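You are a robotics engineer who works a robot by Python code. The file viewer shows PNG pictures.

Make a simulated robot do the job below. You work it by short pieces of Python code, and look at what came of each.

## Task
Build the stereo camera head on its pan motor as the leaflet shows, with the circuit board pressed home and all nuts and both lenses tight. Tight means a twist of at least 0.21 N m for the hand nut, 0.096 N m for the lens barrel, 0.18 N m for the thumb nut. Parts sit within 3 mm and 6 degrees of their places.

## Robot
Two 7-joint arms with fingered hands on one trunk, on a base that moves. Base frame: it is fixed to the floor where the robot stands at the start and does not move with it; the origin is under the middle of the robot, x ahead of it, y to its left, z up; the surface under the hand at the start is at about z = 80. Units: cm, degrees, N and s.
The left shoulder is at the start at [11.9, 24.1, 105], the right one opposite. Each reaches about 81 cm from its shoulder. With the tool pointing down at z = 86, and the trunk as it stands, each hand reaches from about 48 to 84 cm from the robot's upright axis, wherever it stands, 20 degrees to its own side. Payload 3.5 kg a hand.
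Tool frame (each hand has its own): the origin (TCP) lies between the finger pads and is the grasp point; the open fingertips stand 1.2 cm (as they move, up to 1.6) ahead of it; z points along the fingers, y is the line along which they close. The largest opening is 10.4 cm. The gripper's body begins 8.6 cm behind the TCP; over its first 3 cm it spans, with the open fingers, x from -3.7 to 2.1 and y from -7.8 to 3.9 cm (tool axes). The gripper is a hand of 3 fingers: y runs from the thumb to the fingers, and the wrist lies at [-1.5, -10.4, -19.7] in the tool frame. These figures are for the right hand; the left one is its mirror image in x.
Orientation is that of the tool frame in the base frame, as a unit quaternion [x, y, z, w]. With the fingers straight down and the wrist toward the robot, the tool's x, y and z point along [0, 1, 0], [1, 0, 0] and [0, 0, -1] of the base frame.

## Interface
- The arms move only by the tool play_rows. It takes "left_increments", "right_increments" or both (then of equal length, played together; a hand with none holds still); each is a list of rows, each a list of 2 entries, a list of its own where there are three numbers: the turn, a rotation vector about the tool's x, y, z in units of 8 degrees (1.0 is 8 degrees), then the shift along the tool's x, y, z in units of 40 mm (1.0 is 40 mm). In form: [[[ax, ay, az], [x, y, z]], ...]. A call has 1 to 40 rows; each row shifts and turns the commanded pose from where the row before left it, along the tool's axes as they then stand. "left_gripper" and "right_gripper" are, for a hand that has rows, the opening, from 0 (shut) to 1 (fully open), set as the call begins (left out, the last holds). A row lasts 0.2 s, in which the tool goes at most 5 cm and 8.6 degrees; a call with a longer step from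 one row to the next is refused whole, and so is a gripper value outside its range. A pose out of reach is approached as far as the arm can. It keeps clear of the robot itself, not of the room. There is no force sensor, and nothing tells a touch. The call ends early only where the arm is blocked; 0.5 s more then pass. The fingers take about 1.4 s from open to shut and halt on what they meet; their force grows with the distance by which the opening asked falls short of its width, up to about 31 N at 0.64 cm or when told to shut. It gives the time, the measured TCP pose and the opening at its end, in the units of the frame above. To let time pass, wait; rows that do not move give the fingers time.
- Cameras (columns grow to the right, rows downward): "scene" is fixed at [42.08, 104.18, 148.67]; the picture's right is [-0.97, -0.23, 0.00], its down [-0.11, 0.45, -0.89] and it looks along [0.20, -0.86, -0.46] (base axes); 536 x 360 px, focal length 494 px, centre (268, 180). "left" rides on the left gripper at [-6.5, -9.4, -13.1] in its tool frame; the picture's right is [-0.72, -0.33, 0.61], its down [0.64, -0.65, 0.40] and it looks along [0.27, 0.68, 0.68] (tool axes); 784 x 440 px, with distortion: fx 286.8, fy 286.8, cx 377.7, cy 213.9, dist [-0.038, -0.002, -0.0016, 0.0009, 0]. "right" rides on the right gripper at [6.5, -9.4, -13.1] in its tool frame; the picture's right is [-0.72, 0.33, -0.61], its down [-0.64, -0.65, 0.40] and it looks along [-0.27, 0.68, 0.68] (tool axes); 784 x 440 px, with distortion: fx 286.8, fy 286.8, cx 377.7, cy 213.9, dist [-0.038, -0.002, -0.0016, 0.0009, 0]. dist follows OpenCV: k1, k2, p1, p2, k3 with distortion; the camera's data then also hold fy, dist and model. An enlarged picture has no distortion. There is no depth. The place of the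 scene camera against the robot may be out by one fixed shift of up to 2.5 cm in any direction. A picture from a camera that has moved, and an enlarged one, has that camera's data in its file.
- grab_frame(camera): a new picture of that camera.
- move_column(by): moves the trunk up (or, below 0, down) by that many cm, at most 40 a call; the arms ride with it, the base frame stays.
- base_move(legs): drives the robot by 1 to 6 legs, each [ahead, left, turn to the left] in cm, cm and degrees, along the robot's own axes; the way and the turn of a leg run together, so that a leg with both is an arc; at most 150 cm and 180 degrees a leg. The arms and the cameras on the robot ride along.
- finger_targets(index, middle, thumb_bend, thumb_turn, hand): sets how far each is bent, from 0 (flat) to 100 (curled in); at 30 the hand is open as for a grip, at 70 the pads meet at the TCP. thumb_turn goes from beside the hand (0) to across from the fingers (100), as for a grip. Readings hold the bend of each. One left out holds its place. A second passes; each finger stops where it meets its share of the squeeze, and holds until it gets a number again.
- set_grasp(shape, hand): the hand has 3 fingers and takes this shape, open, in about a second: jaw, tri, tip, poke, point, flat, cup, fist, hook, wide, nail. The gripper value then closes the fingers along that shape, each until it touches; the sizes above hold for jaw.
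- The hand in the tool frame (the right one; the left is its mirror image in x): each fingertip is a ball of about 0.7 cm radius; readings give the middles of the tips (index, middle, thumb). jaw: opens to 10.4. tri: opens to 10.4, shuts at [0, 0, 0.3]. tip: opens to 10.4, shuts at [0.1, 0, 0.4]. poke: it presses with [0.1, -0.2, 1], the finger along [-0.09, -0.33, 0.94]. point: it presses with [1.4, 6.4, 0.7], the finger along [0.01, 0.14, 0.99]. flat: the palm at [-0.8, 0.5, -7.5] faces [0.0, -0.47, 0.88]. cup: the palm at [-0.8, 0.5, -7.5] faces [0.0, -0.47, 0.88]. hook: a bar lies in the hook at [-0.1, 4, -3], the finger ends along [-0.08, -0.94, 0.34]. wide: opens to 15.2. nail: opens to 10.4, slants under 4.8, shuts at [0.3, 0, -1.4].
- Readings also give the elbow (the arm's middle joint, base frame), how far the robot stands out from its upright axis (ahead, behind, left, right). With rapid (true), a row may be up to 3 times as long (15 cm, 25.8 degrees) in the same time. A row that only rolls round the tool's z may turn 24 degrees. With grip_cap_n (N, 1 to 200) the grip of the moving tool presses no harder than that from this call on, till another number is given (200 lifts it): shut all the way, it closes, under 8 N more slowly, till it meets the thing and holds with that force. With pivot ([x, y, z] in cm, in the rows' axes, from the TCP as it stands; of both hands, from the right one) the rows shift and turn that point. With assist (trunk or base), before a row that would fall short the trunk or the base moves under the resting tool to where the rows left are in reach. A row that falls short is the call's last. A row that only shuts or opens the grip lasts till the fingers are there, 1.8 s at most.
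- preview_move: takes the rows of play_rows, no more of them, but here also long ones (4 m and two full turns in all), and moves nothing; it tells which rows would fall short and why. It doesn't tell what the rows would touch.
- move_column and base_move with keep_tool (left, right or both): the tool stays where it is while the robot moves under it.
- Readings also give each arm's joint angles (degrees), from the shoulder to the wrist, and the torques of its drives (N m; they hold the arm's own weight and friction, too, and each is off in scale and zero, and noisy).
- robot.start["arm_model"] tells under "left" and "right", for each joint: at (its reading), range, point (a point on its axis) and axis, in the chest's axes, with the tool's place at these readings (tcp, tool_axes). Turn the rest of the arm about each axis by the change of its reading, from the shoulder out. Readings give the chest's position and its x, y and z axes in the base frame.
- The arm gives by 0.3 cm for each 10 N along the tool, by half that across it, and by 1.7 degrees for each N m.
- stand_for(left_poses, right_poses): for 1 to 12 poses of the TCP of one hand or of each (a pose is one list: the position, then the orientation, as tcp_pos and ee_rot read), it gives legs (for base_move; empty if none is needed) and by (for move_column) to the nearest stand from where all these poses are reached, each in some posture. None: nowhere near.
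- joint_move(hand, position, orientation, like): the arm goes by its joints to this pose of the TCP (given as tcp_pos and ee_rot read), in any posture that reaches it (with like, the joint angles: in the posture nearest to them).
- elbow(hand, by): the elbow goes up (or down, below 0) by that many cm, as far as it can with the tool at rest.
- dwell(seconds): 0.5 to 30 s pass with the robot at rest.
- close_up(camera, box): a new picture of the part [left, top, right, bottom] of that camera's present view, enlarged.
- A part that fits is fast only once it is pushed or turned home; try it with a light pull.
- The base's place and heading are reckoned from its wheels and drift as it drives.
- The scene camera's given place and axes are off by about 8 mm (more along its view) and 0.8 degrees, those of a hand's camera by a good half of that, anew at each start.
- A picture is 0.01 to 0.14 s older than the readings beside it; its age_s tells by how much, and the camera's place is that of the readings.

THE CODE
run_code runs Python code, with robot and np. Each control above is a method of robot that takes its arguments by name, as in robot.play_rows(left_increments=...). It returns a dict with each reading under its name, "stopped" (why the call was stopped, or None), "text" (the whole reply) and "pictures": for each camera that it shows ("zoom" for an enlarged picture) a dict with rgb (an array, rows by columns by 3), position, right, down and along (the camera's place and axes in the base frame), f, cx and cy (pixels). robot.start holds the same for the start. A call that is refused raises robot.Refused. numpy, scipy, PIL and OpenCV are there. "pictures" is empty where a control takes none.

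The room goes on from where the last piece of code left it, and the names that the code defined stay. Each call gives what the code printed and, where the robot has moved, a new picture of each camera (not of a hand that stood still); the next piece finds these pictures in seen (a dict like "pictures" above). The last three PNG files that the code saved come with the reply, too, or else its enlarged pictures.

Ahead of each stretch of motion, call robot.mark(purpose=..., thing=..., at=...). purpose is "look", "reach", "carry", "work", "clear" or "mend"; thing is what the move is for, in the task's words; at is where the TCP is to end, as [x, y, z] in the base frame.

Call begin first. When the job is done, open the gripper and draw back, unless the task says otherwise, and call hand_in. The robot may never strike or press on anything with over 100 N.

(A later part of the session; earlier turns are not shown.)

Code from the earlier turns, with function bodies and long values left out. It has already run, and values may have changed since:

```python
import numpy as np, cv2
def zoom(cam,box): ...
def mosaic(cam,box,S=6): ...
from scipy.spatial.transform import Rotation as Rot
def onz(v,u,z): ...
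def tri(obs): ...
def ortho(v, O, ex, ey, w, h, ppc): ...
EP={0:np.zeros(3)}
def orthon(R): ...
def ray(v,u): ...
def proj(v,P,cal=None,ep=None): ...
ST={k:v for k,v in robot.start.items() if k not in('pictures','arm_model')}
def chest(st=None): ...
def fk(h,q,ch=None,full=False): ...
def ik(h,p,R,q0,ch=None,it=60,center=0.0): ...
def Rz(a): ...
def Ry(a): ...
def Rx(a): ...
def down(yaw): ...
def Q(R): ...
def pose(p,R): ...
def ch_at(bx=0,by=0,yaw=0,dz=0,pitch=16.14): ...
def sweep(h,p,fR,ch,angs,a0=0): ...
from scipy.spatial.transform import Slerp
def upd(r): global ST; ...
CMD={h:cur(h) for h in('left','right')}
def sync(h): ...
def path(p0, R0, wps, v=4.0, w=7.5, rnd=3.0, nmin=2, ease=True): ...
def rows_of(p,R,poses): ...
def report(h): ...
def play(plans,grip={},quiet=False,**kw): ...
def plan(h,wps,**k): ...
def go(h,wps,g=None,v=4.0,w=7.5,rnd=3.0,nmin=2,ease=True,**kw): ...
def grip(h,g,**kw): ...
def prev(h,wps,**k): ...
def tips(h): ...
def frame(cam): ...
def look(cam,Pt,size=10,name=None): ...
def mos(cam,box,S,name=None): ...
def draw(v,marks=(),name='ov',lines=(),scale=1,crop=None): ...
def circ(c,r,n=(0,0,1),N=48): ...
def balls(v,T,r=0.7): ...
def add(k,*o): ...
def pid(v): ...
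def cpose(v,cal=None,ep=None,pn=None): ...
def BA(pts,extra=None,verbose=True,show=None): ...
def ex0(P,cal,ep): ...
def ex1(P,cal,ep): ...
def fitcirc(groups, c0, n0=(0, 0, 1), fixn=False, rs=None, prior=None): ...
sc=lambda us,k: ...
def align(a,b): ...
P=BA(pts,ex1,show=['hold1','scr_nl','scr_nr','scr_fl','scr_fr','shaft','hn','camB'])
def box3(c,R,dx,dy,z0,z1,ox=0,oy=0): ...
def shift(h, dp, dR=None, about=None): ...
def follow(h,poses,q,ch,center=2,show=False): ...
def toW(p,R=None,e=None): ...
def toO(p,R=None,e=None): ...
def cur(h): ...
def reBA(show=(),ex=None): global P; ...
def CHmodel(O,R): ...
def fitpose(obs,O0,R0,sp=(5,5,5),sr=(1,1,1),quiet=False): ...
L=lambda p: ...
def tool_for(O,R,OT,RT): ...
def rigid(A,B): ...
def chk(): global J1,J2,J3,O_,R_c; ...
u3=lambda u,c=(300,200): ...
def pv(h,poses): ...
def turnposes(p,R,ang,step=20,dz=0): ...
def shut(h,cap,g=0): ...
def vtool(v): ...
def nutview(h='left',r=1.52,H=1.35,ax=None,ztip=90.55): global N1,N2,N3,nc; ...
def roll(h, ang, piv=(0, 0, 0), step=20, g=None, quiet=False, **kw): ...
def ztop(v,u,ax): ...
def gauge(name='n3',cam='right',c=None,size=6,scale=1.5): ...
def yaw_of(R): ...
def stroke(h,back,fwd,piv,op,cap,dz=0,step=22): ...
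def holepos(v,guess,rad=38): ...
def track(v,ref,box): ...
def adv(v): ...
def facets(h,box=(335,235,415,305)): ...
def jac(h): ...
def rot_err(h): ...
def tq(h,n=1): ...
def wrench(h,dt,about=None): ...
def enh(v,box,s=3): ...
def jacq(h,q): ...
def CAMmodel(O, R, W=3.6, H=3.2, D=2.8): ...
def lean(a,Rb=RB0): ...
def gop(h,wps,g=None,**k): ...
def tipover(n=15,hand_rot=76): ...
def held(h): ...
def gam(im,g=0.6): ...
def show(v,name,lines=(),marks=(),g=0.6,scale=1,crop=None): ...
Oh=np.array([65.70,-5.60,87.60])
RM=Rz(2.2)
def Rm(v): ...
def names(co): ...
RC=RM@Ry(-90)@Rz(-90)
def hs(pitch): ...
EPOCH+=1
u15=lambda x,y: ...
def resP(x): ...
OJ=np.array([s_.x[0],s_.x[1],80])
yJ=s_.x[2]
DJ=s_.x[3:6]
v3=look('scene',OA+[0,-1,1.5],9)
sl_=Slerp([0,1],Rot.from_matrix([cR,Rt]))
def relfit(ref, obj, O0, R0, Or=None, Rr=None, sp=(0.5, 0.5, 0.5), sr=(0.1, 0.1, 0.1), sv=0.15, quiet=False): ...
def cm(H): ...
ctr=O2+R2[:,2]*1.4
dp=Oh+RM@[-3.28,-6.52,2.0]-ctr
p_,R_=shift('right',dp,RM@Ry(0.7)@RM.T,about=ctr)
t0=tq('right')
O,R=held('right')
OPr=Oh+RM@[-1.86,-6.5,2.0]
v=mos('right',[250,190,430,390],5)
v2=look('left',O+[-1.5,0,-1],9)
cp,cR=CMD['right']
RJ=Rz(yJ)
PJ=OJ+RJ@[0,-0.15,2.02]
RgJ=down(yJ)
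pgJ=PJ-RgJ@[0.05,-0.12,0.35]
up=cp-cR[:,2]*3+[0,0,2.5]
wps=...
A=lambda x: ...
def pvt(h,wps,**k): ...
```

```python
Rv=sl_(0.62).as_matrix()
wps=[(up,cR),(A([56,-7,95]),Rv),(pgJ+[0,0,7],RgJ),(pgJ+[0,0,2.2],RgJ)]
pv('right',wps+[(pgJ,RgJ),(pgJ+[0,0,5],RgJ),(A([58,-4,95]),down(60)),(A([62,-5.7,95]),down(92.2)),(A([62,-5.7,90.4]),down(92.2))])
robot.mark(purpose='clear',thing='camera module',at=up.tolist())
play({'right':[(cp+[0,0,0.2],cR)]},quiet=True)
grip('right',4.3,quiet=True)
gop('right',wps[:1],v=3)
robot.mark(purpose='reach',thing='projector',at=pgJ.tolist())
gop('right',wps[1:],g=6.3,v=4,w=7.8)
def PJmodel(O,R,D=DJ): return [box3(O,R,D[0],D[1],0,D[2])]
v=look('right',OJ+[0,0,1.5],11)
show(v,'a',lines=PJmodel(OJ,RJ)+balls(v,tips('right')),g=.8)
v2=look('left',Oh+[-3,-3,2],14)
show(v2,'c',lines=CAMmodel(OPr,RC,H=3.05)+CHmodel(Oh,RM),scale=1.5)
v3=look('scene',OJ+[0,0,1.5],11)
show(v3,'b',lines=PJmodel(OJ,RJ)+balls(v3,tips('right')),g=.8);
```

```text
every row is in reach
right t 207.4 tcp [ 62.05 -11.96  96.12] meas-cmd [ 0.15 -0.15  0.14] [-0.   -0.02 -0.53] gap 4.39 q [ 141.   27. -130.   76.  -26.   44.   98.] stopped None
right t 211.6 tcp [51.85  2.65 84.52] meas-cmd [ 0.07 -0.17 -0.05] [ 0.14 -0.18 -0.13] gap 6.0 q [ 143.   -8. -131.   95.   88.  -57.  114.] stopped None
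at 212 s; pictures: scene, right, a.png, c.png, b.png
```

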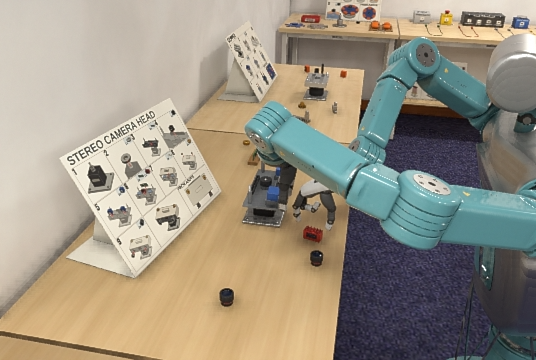

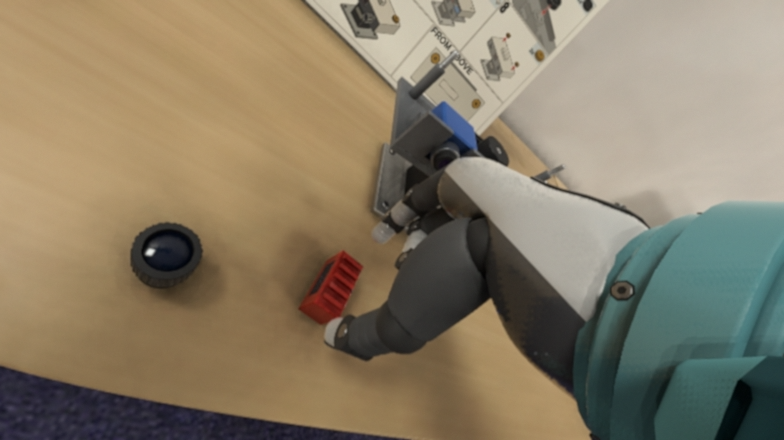

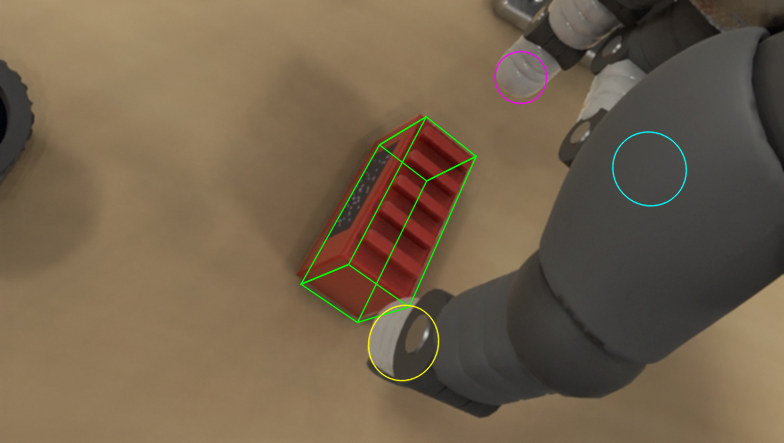

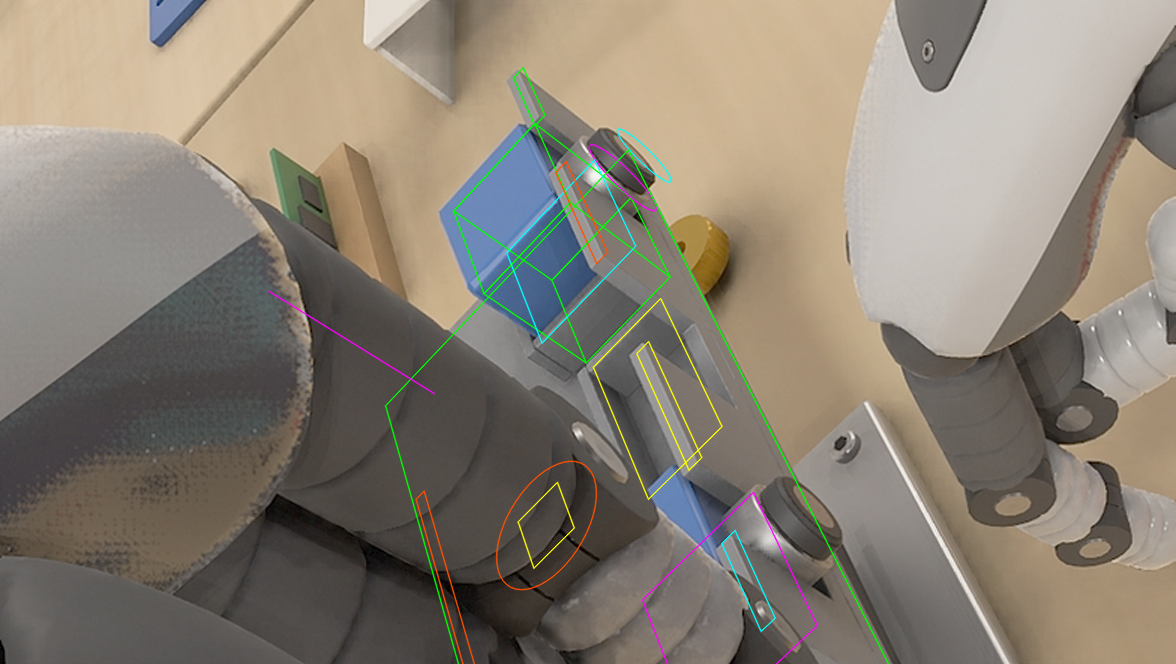

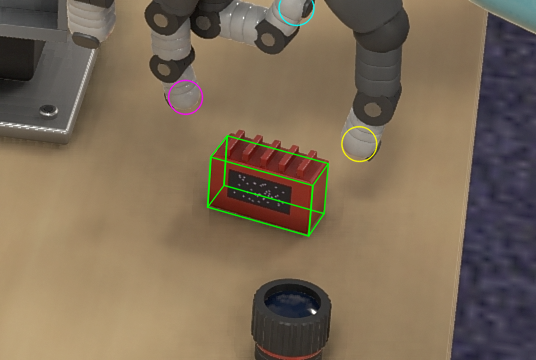

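```python
gop('right',[(pgJ+[0.0,0.2,0.0],RgJ)],v=1.2)
print((tips('right')-OJ)@RJ)
g=shut('right',12);print(g,(tips('right')-OJ)@RJ)
v=look('right',OJ+[0,0,1.5],8)
show(v,'a',lines=PJmodel(OJ,RJ)+balls(v,tips('right')),g=.8)
v2=look('left',OJ+[0,0,1.5],8)
show(v2,'c',lines=PJmodel(OJ,RJ)+balls(v2,tips('right')),g=.8)
v3=look('scene',OJ+[0,0,1.5],8)
show(v3,'b',lines=PJmodel(OJ,RJ)+balls(v3,tips('right')),g=.8);
```

```text
right t 212.5 tcp [51.77  2.96 82.48] meas-cmd [-0.01 -0.06  0.11] [-0.03  0.41 -0.04] gap 6.0 q [ 140.   -8. -130.   94.   86.  -59.  116.] stopped None
[[ 3.85 -0.12  2.06]
 [-0.32 -1.03  7.1 ]
 [-3.81 -0.04  2.22]]
right t 214.2 tcp [51.78  2.94 82.45] meas-cmd [ 0.   -0.08  0.08] [-0.03  0.41 -0.04] gap 3.9 q [ 140.   -8. -130.   95.   86.  -59.  116.] stopped None
[[-0.02, 2.49, 0.26], [-0.86, -0.42, -5.27], [0.07, -2.9, 0.29]]
3.9 [[ 2.58 -0.11  2.17]
 [-0.29 -0.93  7.72]
 [-2.81 -0.01  2.18]]
at 214 s; pictures: scene, right, a.png, c.png, b.png
```

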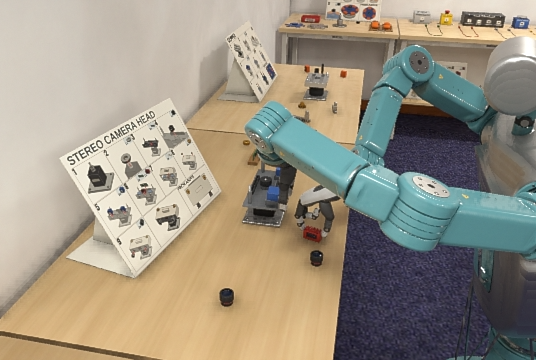

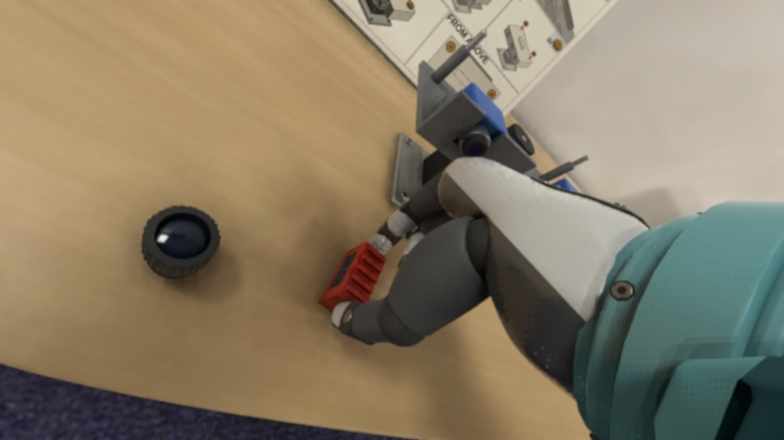

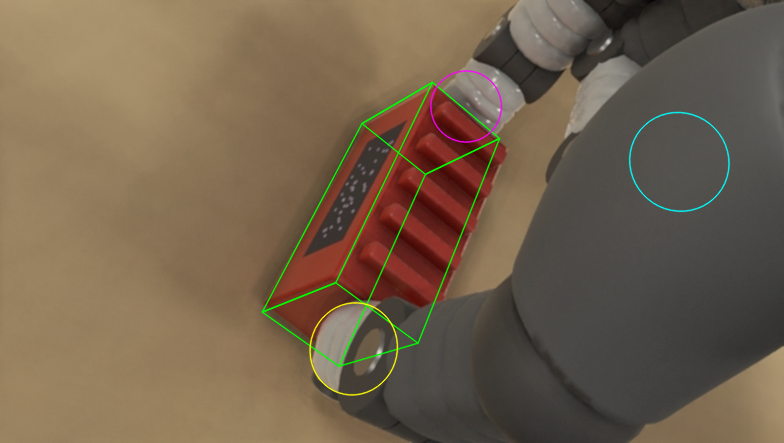

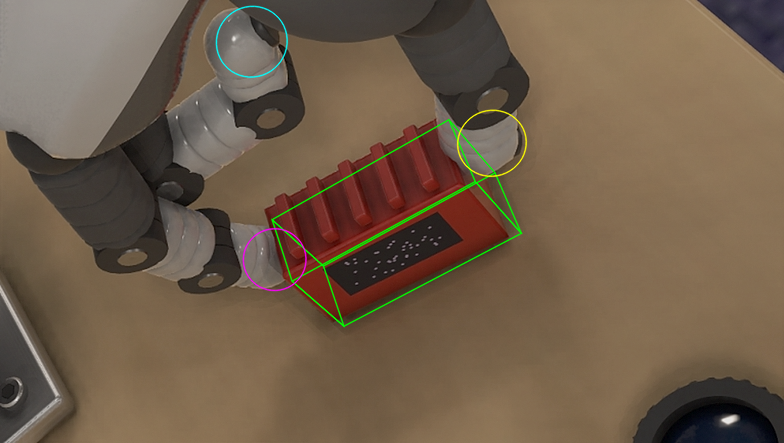

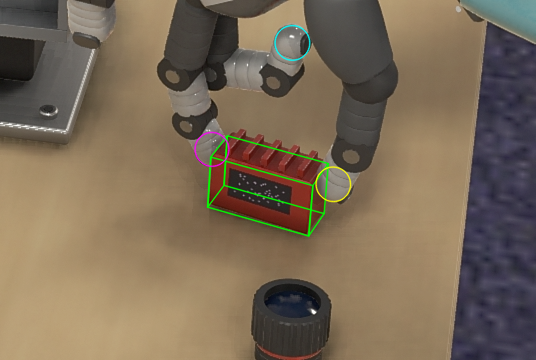

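```python
p,R=cur('right');OT=R.T@(OJ+RJ@[0,-0.05,0]-p);RT=R.T@RJ
RJf=RM@Rz(90);OJf=Oh+RM@[-3.74,0,0.48]
pt,Rt=tool_for(OJf,RJf,OT,RT);print(pt,yaw_of(Rt))
cp,cR=CMD['right']
hov=pt+[0.1,0,3.9]
sl_=Slerp([0,1],Rot.from_matrix([cR,Rt]))
wps=[(cp+[0,0,3],cR),(A([54,0,94]),sl_(0.5).as_matrix()),(hov+[-1.5,0.8,0.8],sl_(0.9).as_matrix()),(hov,Rt)]
robot.mark(purpose='carry',thing='projector',at=pt.tolist())
gop('right',wps,v=4,w=7.8)
O,R=held('right');print('in chassis',RM.T@(O-Oh),ST['right_finger_gap'])
v=mos('right',[270,190,450,390],5)
show(v,'a');show(v,'b',lines=PJmodel(O,R)+CHmodel(Oh,RM))
v2=look('left',O+[0,0,0],10)
show(v2,'c',lines=PJmodel(O,R)+CHmodel(Oh,RM),scale=1.5);
```

```text
[61.99 -5.65 90.53] 92.15784628500681
right t 218.1 tcp [62.1 -5.7 94.4] meas-cmd [ 0.01 -0.06 -0.03] [-0.07  0.13 -0.38] gap 3.85 q [115.   5. -87.  28. 124. -86. -67.] stopped None
in chassis [-3.64 -0.06  4.35] 3.85
at 218 s; pictures: scene, right, a.png, b.png, c.png
```

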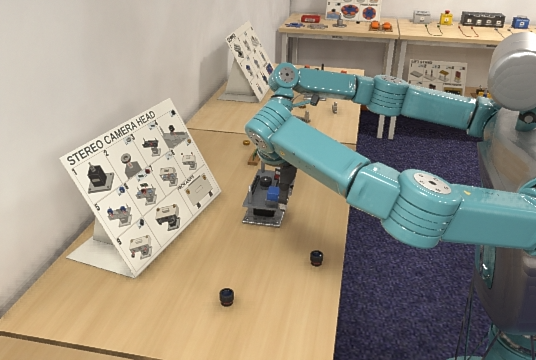

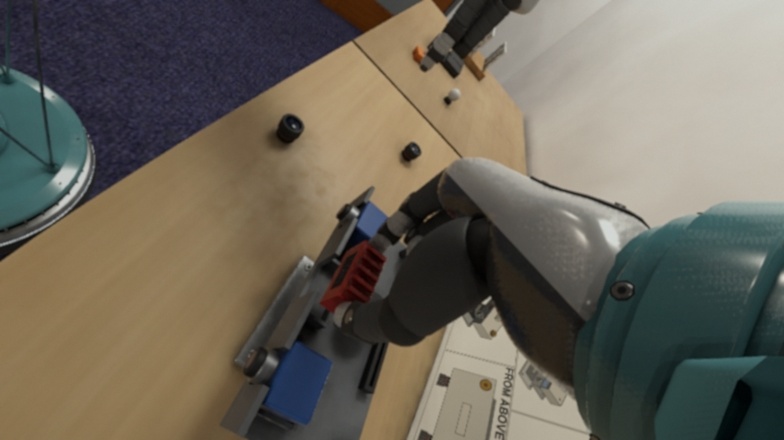

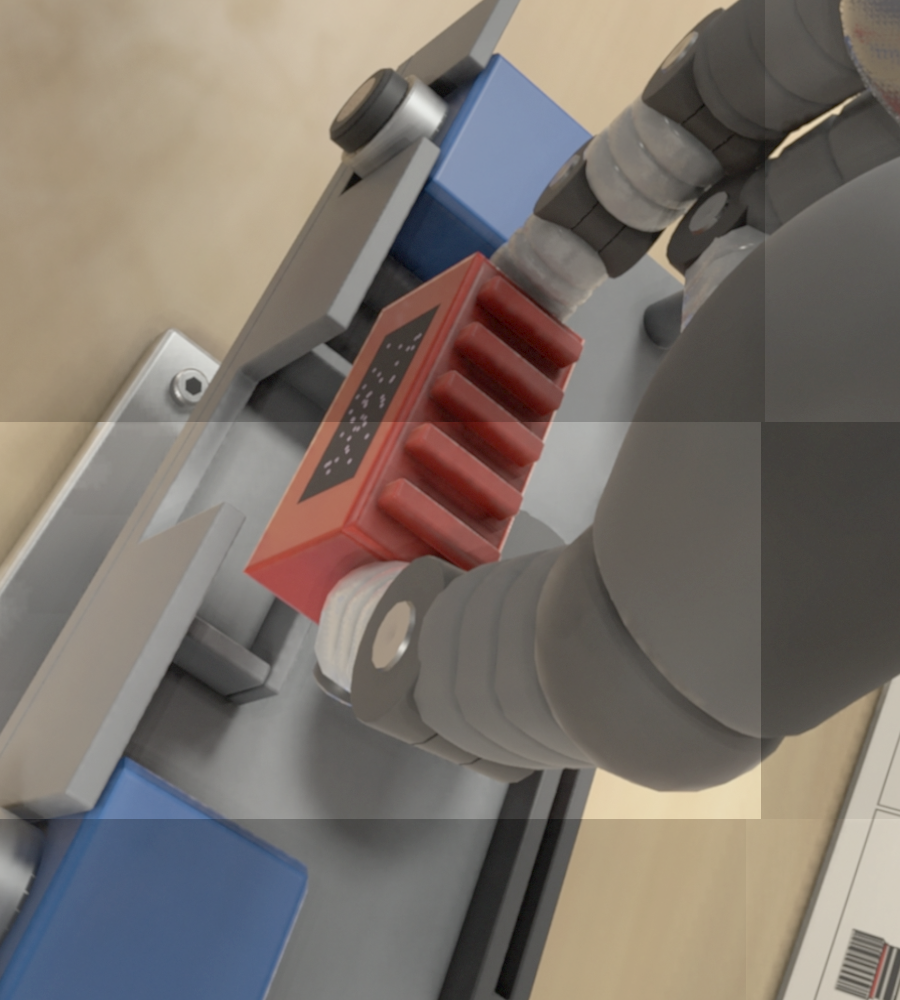

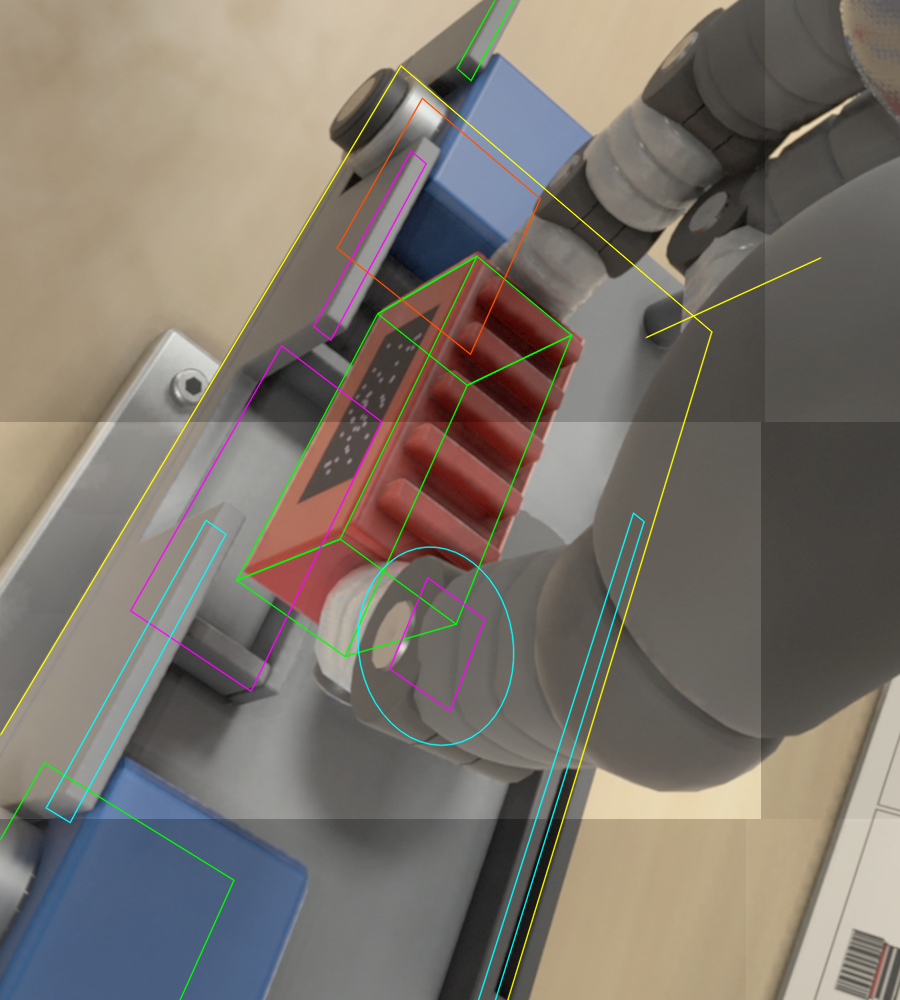

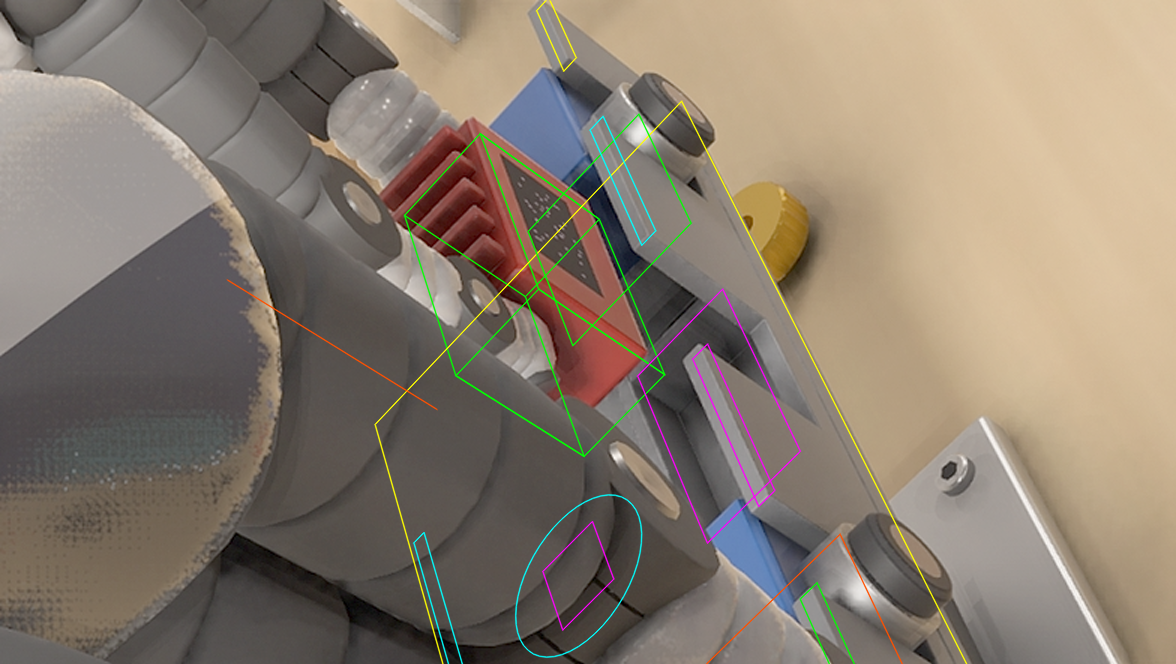

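```python
ref=[(v,(423,136),(-5.12,5.47,3.85)),(v,(440,150),(-4.8,5.47,3.85)),(v,(327,316),(-5.12,1.64,3.85)),(v,(346,331),(-4.8,1.64,3.85)),(v,(223,501),(-5.12,-1.64,3.85)),(v,(245,517),(-4.8,-1.64,3.85)),(v,(68,794),(-5.12,-5.47,3.85)),(v,(92,810),(-4.8,-5.47,3.85)),(v,(467,57),(-5.12,7.62,3.85)),(v,(270,668),(-2.68,-2.37,1.75)),
 (v2,u15(527,14),(-4.8,-9.92,3.85)),(v2,u15(555,71),(-4.8,-7.62,3.85)),(v2,u15(581,131),(-4.8,-5.47,3.85)),(v2,u15(596,116),(-5.12,-5.47,3.85)),(v2,u15(634,250),(-4.8,-1.64,3.85)),(v2,u15(683,358),(-4.8,1.64,3.85)),(v2,u15(699,343),(-5.12,1.64,3.85)),(v2,u15(750,503),(-4.8,5.47,3.85)),(v2,u15(769,488),(-5.12,5.47,3.85))]
for L_,W_,H_ in [(2.2,0.9,2.4),(2.2,0.9,2.5),(2.24,0.95,2.45)]:
    obj=[(v,(481,251),(L_,W_,H_)),(v,(381,311),(L_,W_,0)),(v,(349,529),(-L_,W_,H_)),(v,(243,571),(-L_,W_,0)),(v,(585,341),(L_,-W_,H_)),
     (v2,u15(472,116),(-L_,W_,H_)),(v2,u15(588,203),(-L_,W_,0)),(v2,u15(649,353),(L_,W_,0)),(v2,u15(519,270),(L_,W_,H_))]
    O2,R2,sh=relfit(ref,obj,O,R,sr=(.05,.05,.05))
    print('bottom centre',RM.T@(O2-Oh),'rot',np.degrees(Rot.from_matrix(RM.T@R2@Rz(-90)).as_rotvec()))
```

```text
res [0.06 0.02 0.03 0.06 0.04 0.02 0.04 0.06 0.06 0.11 0.07 0.02 0.03 0.02 0.06 0.01 0.02 0.06 0.07 0.07 0.07 0.05 0.01 0.1  0.04 0.05 0.04 0.06] shifts [[ 0.05  0.24  0.16]
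 [ 0.12 -0.11  0.02]] sd [0.02 0.02 0.02] [0.44 0.65 0.37]
bottom centre [-3.75 -0.36  4.51] rot [ 0.11  0.86 -1.24]
res [0.06 0.02 0.03 0.06 0.04 0.02 0.05 0.07 0.05 0.11 0.07 0.02 0.03 0.02 0.06 0.01 0.02 0.05 0.07 0.08 0.04 0.03 0.03 0.09 0.05 0.03 0.03 0.03] shifts [[ 0.05  0.25  0.14]
 [ 0.13 -0.14  0.01]] sd [0.02 0.02 0.02] [0.44 0.63 0.37]
bottom centre [-3.75 -0.36  4.46] rot [ 0.06  0.55 -1.27]
res [0.06 0.03 0.03 0.05 0.03 0.02 0.05 0.08 0.05 0.1  0.07 0.02 0.03 0.02 0.06 0.01 0.02 0.05 0.07 0.05 0.07 0.07 0.05 0.05 0.04 0.05 0.03 0.07] shifts [[ 0.06  0.27  0.11]
 [ 0.13 -0.13  0.01]] sd [0.02 0.02 0.02] [0.43 0.64 0.36]
bottom centre [-3.71 -0.36  4.47] rot [ 0.03  0.7  -1.04]
at 218 s; pictures: none, as the robot has not moved
```

```python
obj=[(v,(481,251),(2.2,.9,2.47)),(v,(381,311),(2.2,.9,0)),(v,(349,529),(-2.2,.9,2.47)),(v,(243,571),(-2.2,.9,0)),(v,(585,341),(2.2,-.9,2.47)),
     (v2,u15(472,116),(-2.2,.9,2.47)),(v2,u15(588,203),(-2.2,.9,0)),(v2,u15(649,353),(2.2,.9,0)),(v2,u15(519,270),(2.2,.9,2.47))]
O2,R2,sh=relfit(ref,obj,O,R,sr=(.05,.05,.05),quiet=True)
DJ=np.array([4.4,1.8,2.47]);PJmodel=lambda O,R:[box3(O,R,4.4,1.8,0,2.47)]
p,R=cur('right');OT=R.T@(O2-p);RT=R.T@R2
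dp=Oh+RM@[-3.68,0,2.15]-O2
p_,R_=shift('right',dp,RJf@R2.T,about=O2)
gop('right',[(p_+[0,0,1.9],R_),(p_,R_)],v=0.8,rnd=0.2)
O,R=held('right');print('in chassis',RM.T@(O-Oh),ST['right_finger_gap'])
v=mos('right',[270,190,450,390],5)
show(v,'a')
v2=look('left',O+[0,0,1],9)
show(v2,'c',scale=1.5);
```

```text
right t 219.4 tcp [62.27 -5.47 92.09] meas-cmd [ 0.15 -0.2  -0.02] [ 0.1   0.21 -0.15] gap 3.82 q [112.   6. -86.  30. 123. -83. -69.] stopped None
in chassis [-3.55 -0.14  2.16] 3.82
at 219 s; pictures: scene, right, a.png, c.png
```

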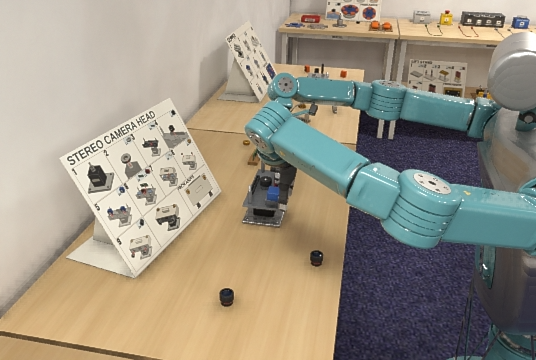

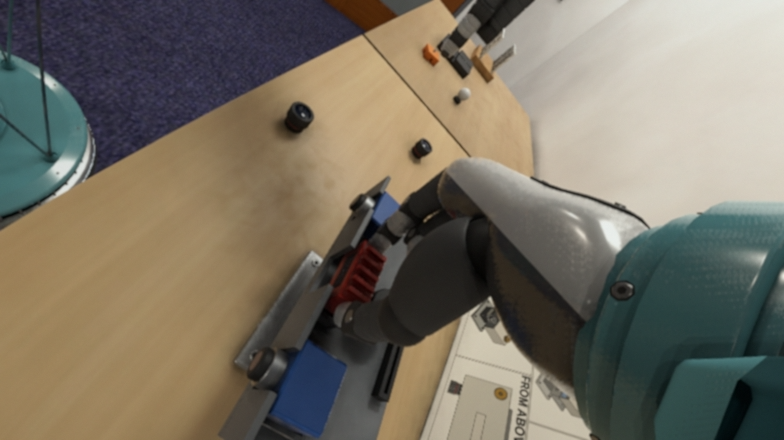

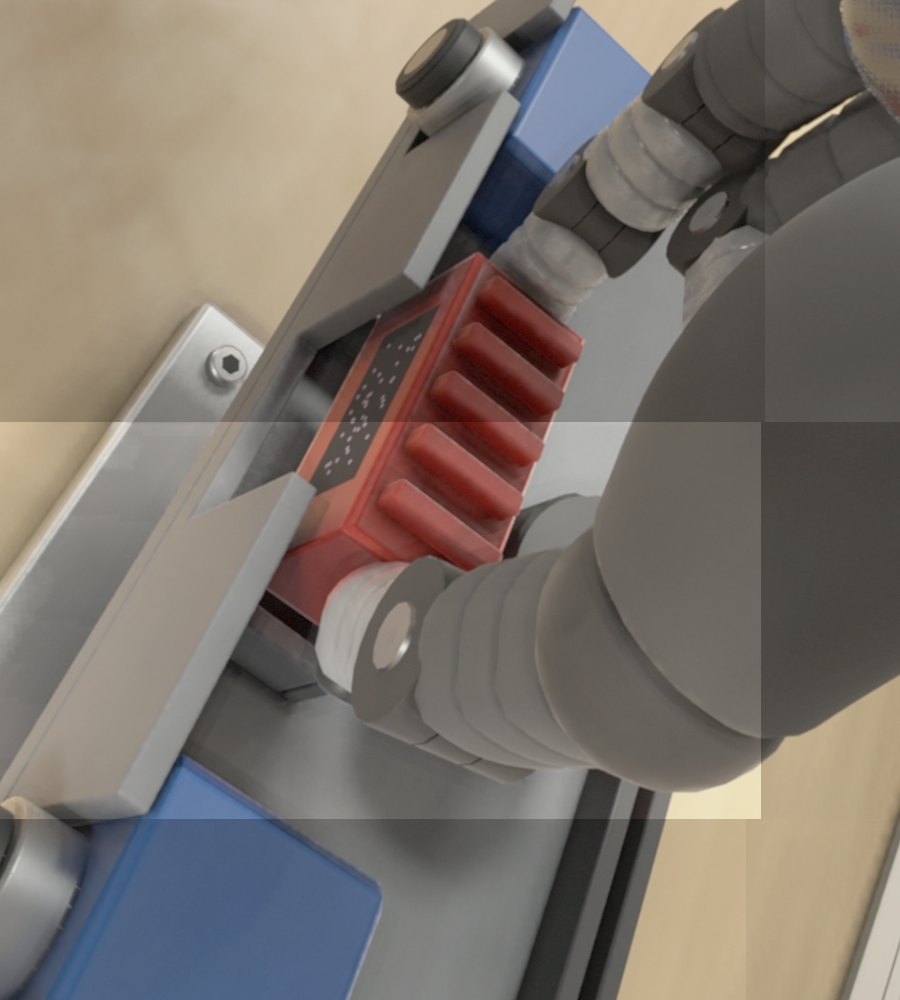

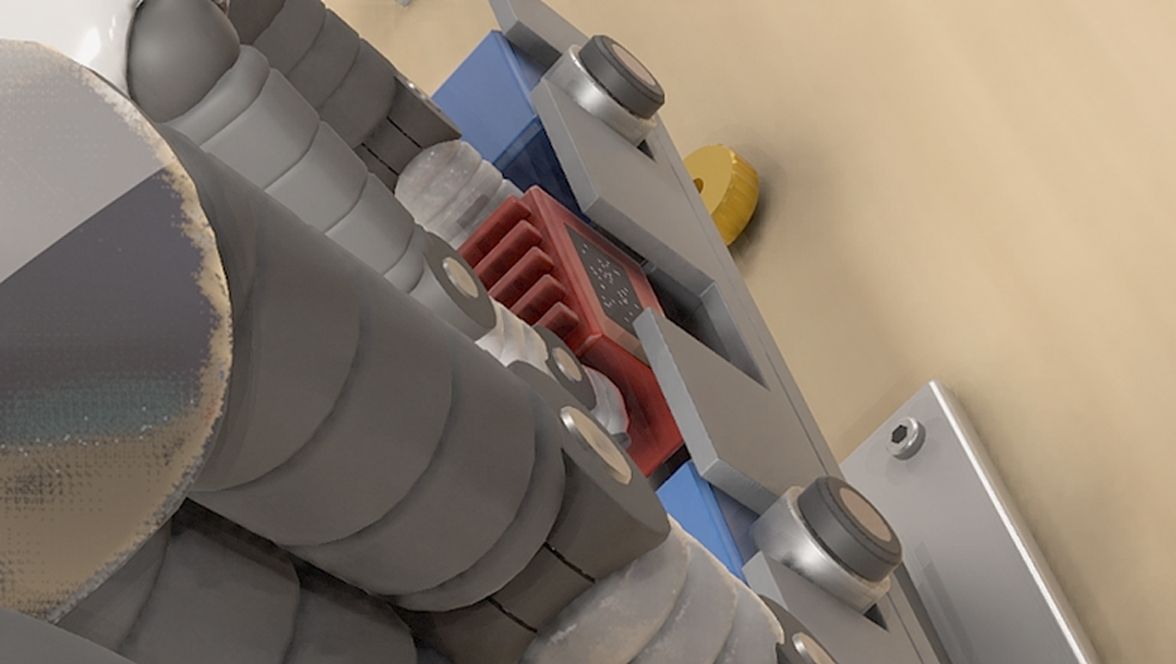

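```python
ref=[(v,(503,89),(-5.12,5.47,3.85)),(v,(521,102),(-4.8,5.47,3.85)),(v,(403,273),(-5.12,1.64,3.85)),(v,(422,290),(-4.8,1.64,3.85)),(v,(294,470),(-5.12,-1.64,3.85)),(v,(317,487),(-4.8,-1.64,3.85)),(v,(117,795),(-5.12,-5.47,3.85)),(v,(143,815),(-4.8,-5.47,3.85)),
 (v2,u15(503,33),(-4.8,-7.62,3.85)),(v2,u15(529,93),(-4.8,-5.47,3.85)),(v2,u15(544,78),(-5.12,-5.47,3.85)),(v2,u15(582,212),(-4.8,-1.64,3.85)),(v2,u15(632,322),(-4.8,1.64,3.85)),(v2,u15(648,306),(-5.12,1.64,3.85)),(v2,u15(700,474),(-4.8,5.47,3.85)),(v2,u15(719,458),(-5.12,5.47,3.85))]
obj=[(v,(481,251),(2.2,.9,2.47)),(v,(381,311),(2.2,.9,0)),(v,(349,529),(-2.2,.9,2.47)),(v,(243,571),(-2.2,.9,0)),(v,(585,341),(2.2,-.9,2.47)),
     (v2,u15(536,184),(-2.2,.9,2.47)),(v2,u15(598,337),(2.2,.9,2.47))]
O2,R2,sh=relfit(ref,obj,O,R,sr=(.01,.01,.01))
print('bottom centre',RM.T@(O2-Oh),'rot',np.degrees(Rot.from_matrix(RM.T@R2@Rz(-90)).as_rotvec()))
d_=RM.T@(O2-Oh)
if abs(d_[0]+3.76)<.3 and abs(d_[1])<.3:
    p_,R_=shift('right',Oh+RM@[-3.77,0,0.48]-O2)
    t0=tq('right')
    gop('right',[(p_+[0,0,1.55],R_),(p_+[0,0,-0.2],R_)],v=0.45,rnd=0.1)
    O,R=held('right');print('in chassis',RM.T@(O-Oh),ST['right_finger_gap'],ST['right_fingertips'])
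    wrench('right',tq('right')-t0)
    v=mos('right',[270,190,450,390],5)
    show(v,'a',lines=PJmodel(OJf,RJf)+CHmodel(Oh,RM))
    v2=look('left',O+[0,0,1],9)
    show(v2,'c',scale=1.5,lines=PJmodel(OJf,RJf)+CHmodel(Oh,RM));
```

```text
res [0.04 0.03 0.03 0.04 0.05 0.05 0.02 0.04 0.04 0.04 0.02 0.04 0.02 0.03 0.02 0.05 0.06 0.03 0.04 0.05 0.1  0.05 0.01] shifts [[-0.01  0.04  0.13]
 [ 0.1   0.07  0.09]] sd [0.03 0.03 0.03] [0.4  0.47 0.33]
bottom centre [-3.59  0.05  2.03] rot [-0.06 -0.1   0.01]
right t 220.8 tcp [62.02 -5.34 90.56] meas-cmd [ 0.09 -0.01  0.21] [ 0.22 -0.01 -0.37] gap 3.82 q [110.   8. -86.  34. 122. -81. -68.] stopped None
in chassis [-3.78  0.01  0.63] 3.82 [[-0.02, 2.55, 0.37], [-0.91, -0.26, -5.8], [-0.01, -2.81, 0.27]]
F [-0.11  0.76 -5.34] M [0.03 0.01 0.1 ] twist about tool z -0.10 +- 0.09 res [-0.23 -0.02  0.51 -0.06 -0.06 -0.02 -0.  ]
at 221 s; pictures: scene, right, a.png, c.png
```

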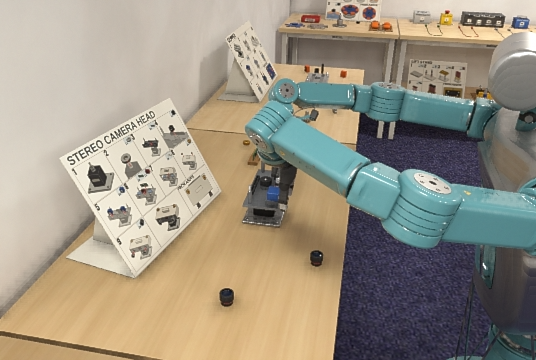

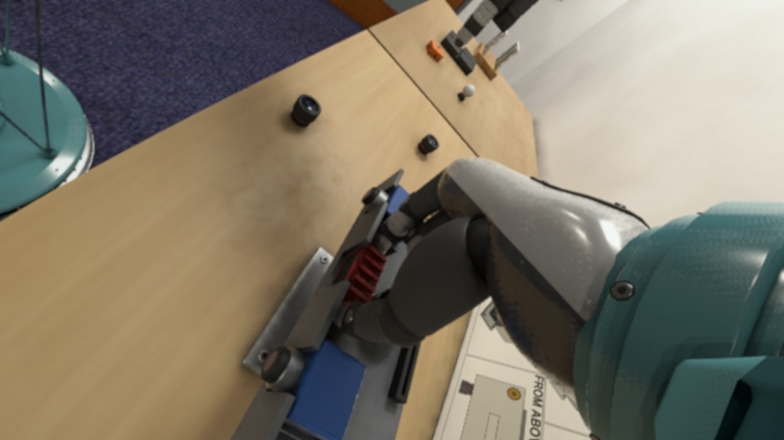

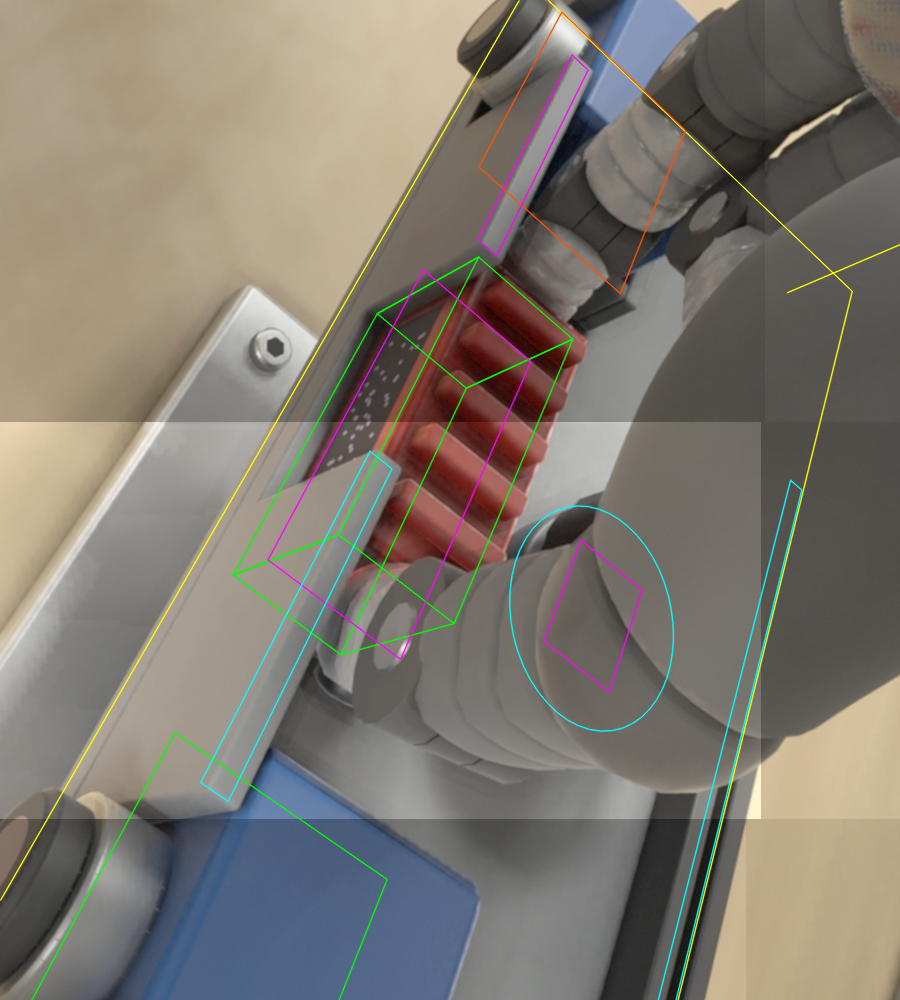

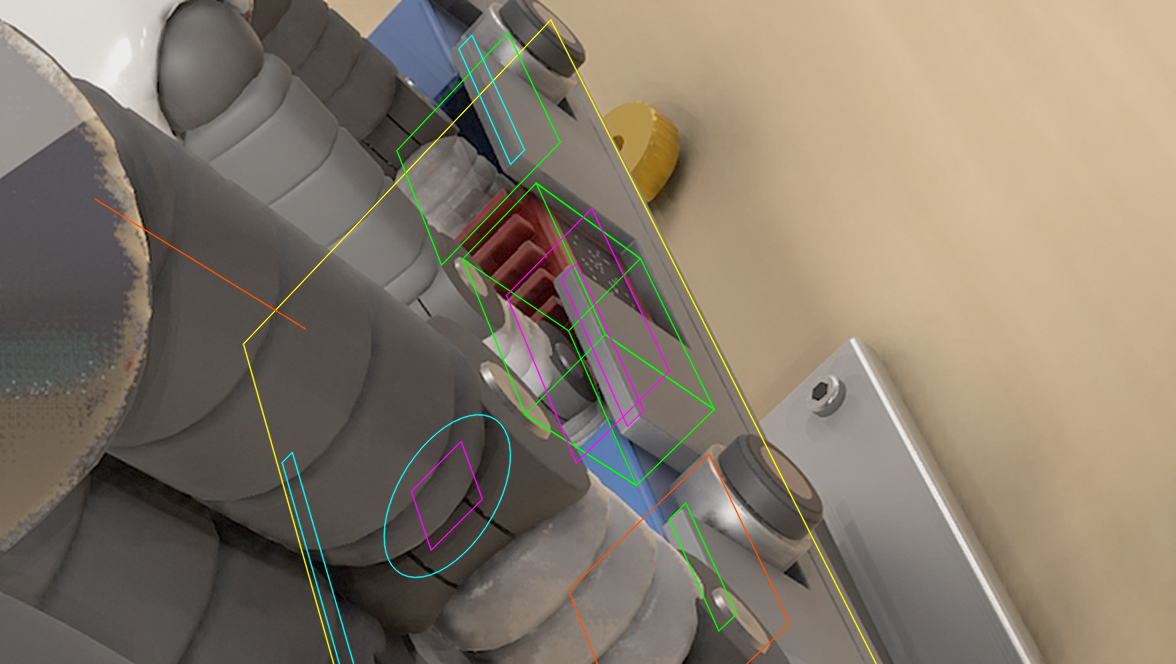

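```python
pA_=Oh+RM@[2.35,8.55,5.8];pB_=Oh+RM@[2.35,-8.55,5.8]
for bx,by in [(15,0),(15,-6),(18,-6),(12,-10),(20,0),(15,6)]:
    ch=ch_at(bx,by)
    out=[]
    for nm,pp,a0 in [('pA',pA_,30),('pB',pB_,30),('tn2',[82.2,-48.6,81],0),('tn1',[63.9,-21.7,81],0),('cov',[59.5,-43.5,85],-14),('pcb',[76.4,-38,83],0)]:
        q0=ST['right_joint angles']
        s=sweep('right',pp,down,ch,200 if nm[0]=='p' and nm!='pcb' else 100,a0)
        out.append((nm,None if s is None else s[0]))
    print(bx,by,out)
```

```text
15 0 [('pA', [-90, 160]), ('pB', [-130, 210]), ('tn2', [-100, 40]), ('tn1', [-90, 100]), ('cov', [-114, 86]), ('pcb', [-100, 100])]
15 -6 [('pA', [-50, 140]), ('pB', [-130, 210]), ('tn2', [-100, 50]), ('tn1', [-100, 100]), ('cov', [-114, 86]), ('pcb', [-100, 100])]
18 -6 [('pA', [-60, 160]), ('pB', [-130, 230]), ('tn2', [-100, 70]), ('tn1', [-80, 100]), ('cov', None), ('pcb', [-100, 100])]
12 -10 [('pA', [-30, 110]), ('pB', [-110, 160]), ('tn2', [-90, 50]), ('tn1', [-100, 100]), ('cov', [-114, 86]), ('pcb', [-100, 100])]
20 0 [('pA', [-110, 220]), ('pB', [-130, 230]), ('tn2', [-100, 60]), ('tn1', None), ('cov', [-114, 86]), ('pcb', [-100, 100])]
15 6 [('pA', [-130, 190]), ('pB', [-140, 210]), ('tn2', [-90, 20]), ('tn1', [-100, 100]), ('cov', [-114, 86]), ('pcb', [-100, 80])]
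at 221 s; pictures: none, as the robot has not moved
```

```python
cp,cR=CMD['right']
up=cp+[0,0,5.5]
robot.mark(purpose='clear',thing='projector',at=up.tolist())
play({'right':[(cp+[0,0,0.2],cR)]},quiet=True)
grip('right',4.45,quiet=True)
gop('right',[(up,cR)],v=2)
v=look('right',Oh+[-3,0,2],16);show(v,'a',scale=1.5)
robot.mark(purpose='reach',thing='circuit board',at=[76.4,-40.6,83])
gop('right',[(A([56.0,-39,93]),down(1))],v=4.5,w=7.8)
r=upd(robot.base_move(legs=[[20,0,0]]));print(r['stopped'],ST['robot x, y, heading'],ST['time'])
EPOCH+=1;EP[EPOCH]=EP[EPOCH-1].copy();sync('left');sync('right');print(cur('left')[0],cur('right')[0])
vp=look('right',[76.4,-38,82],12);show(vp,'b',scale=1.5,marks=[P['pcb_t1'],P['pcb_t2']],g=.8)
v2=look('left',Oh+[0,0,2],22);show(v2,'c',scale=1.5,lines=CHmodel(Oh,RM),marks=[P[k] for k in ['scr_nl','scr_nr','scr_fl','scr_fr']]);
```

```text
right t 223.3 tcp [62.12 -5.23 95.86] meas-cmd [0.19 0.1  0.01] [ 0.33 -0.01 -0.37] gap 4.43 q [116.   4. -83.  25. 122. -88. -69.] stopped None
right t 226.5 tcp [ 56.14 -39.17  93.16] meas-cmd [ 0.14 -0.17  0.16] [ 0.41 -0.24 -0.4 ] gap 4.43 q [ 126.   70. -102.   98.   80.  -63.   31.] stopped None
None [15.73, -0.02, 0.0] 228.4
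[76.32 17.59 99.21] [ 76.02 -39.45  92.94]
at 228 s; pictures: scene, right, left, a.png, b.png, c.png
```

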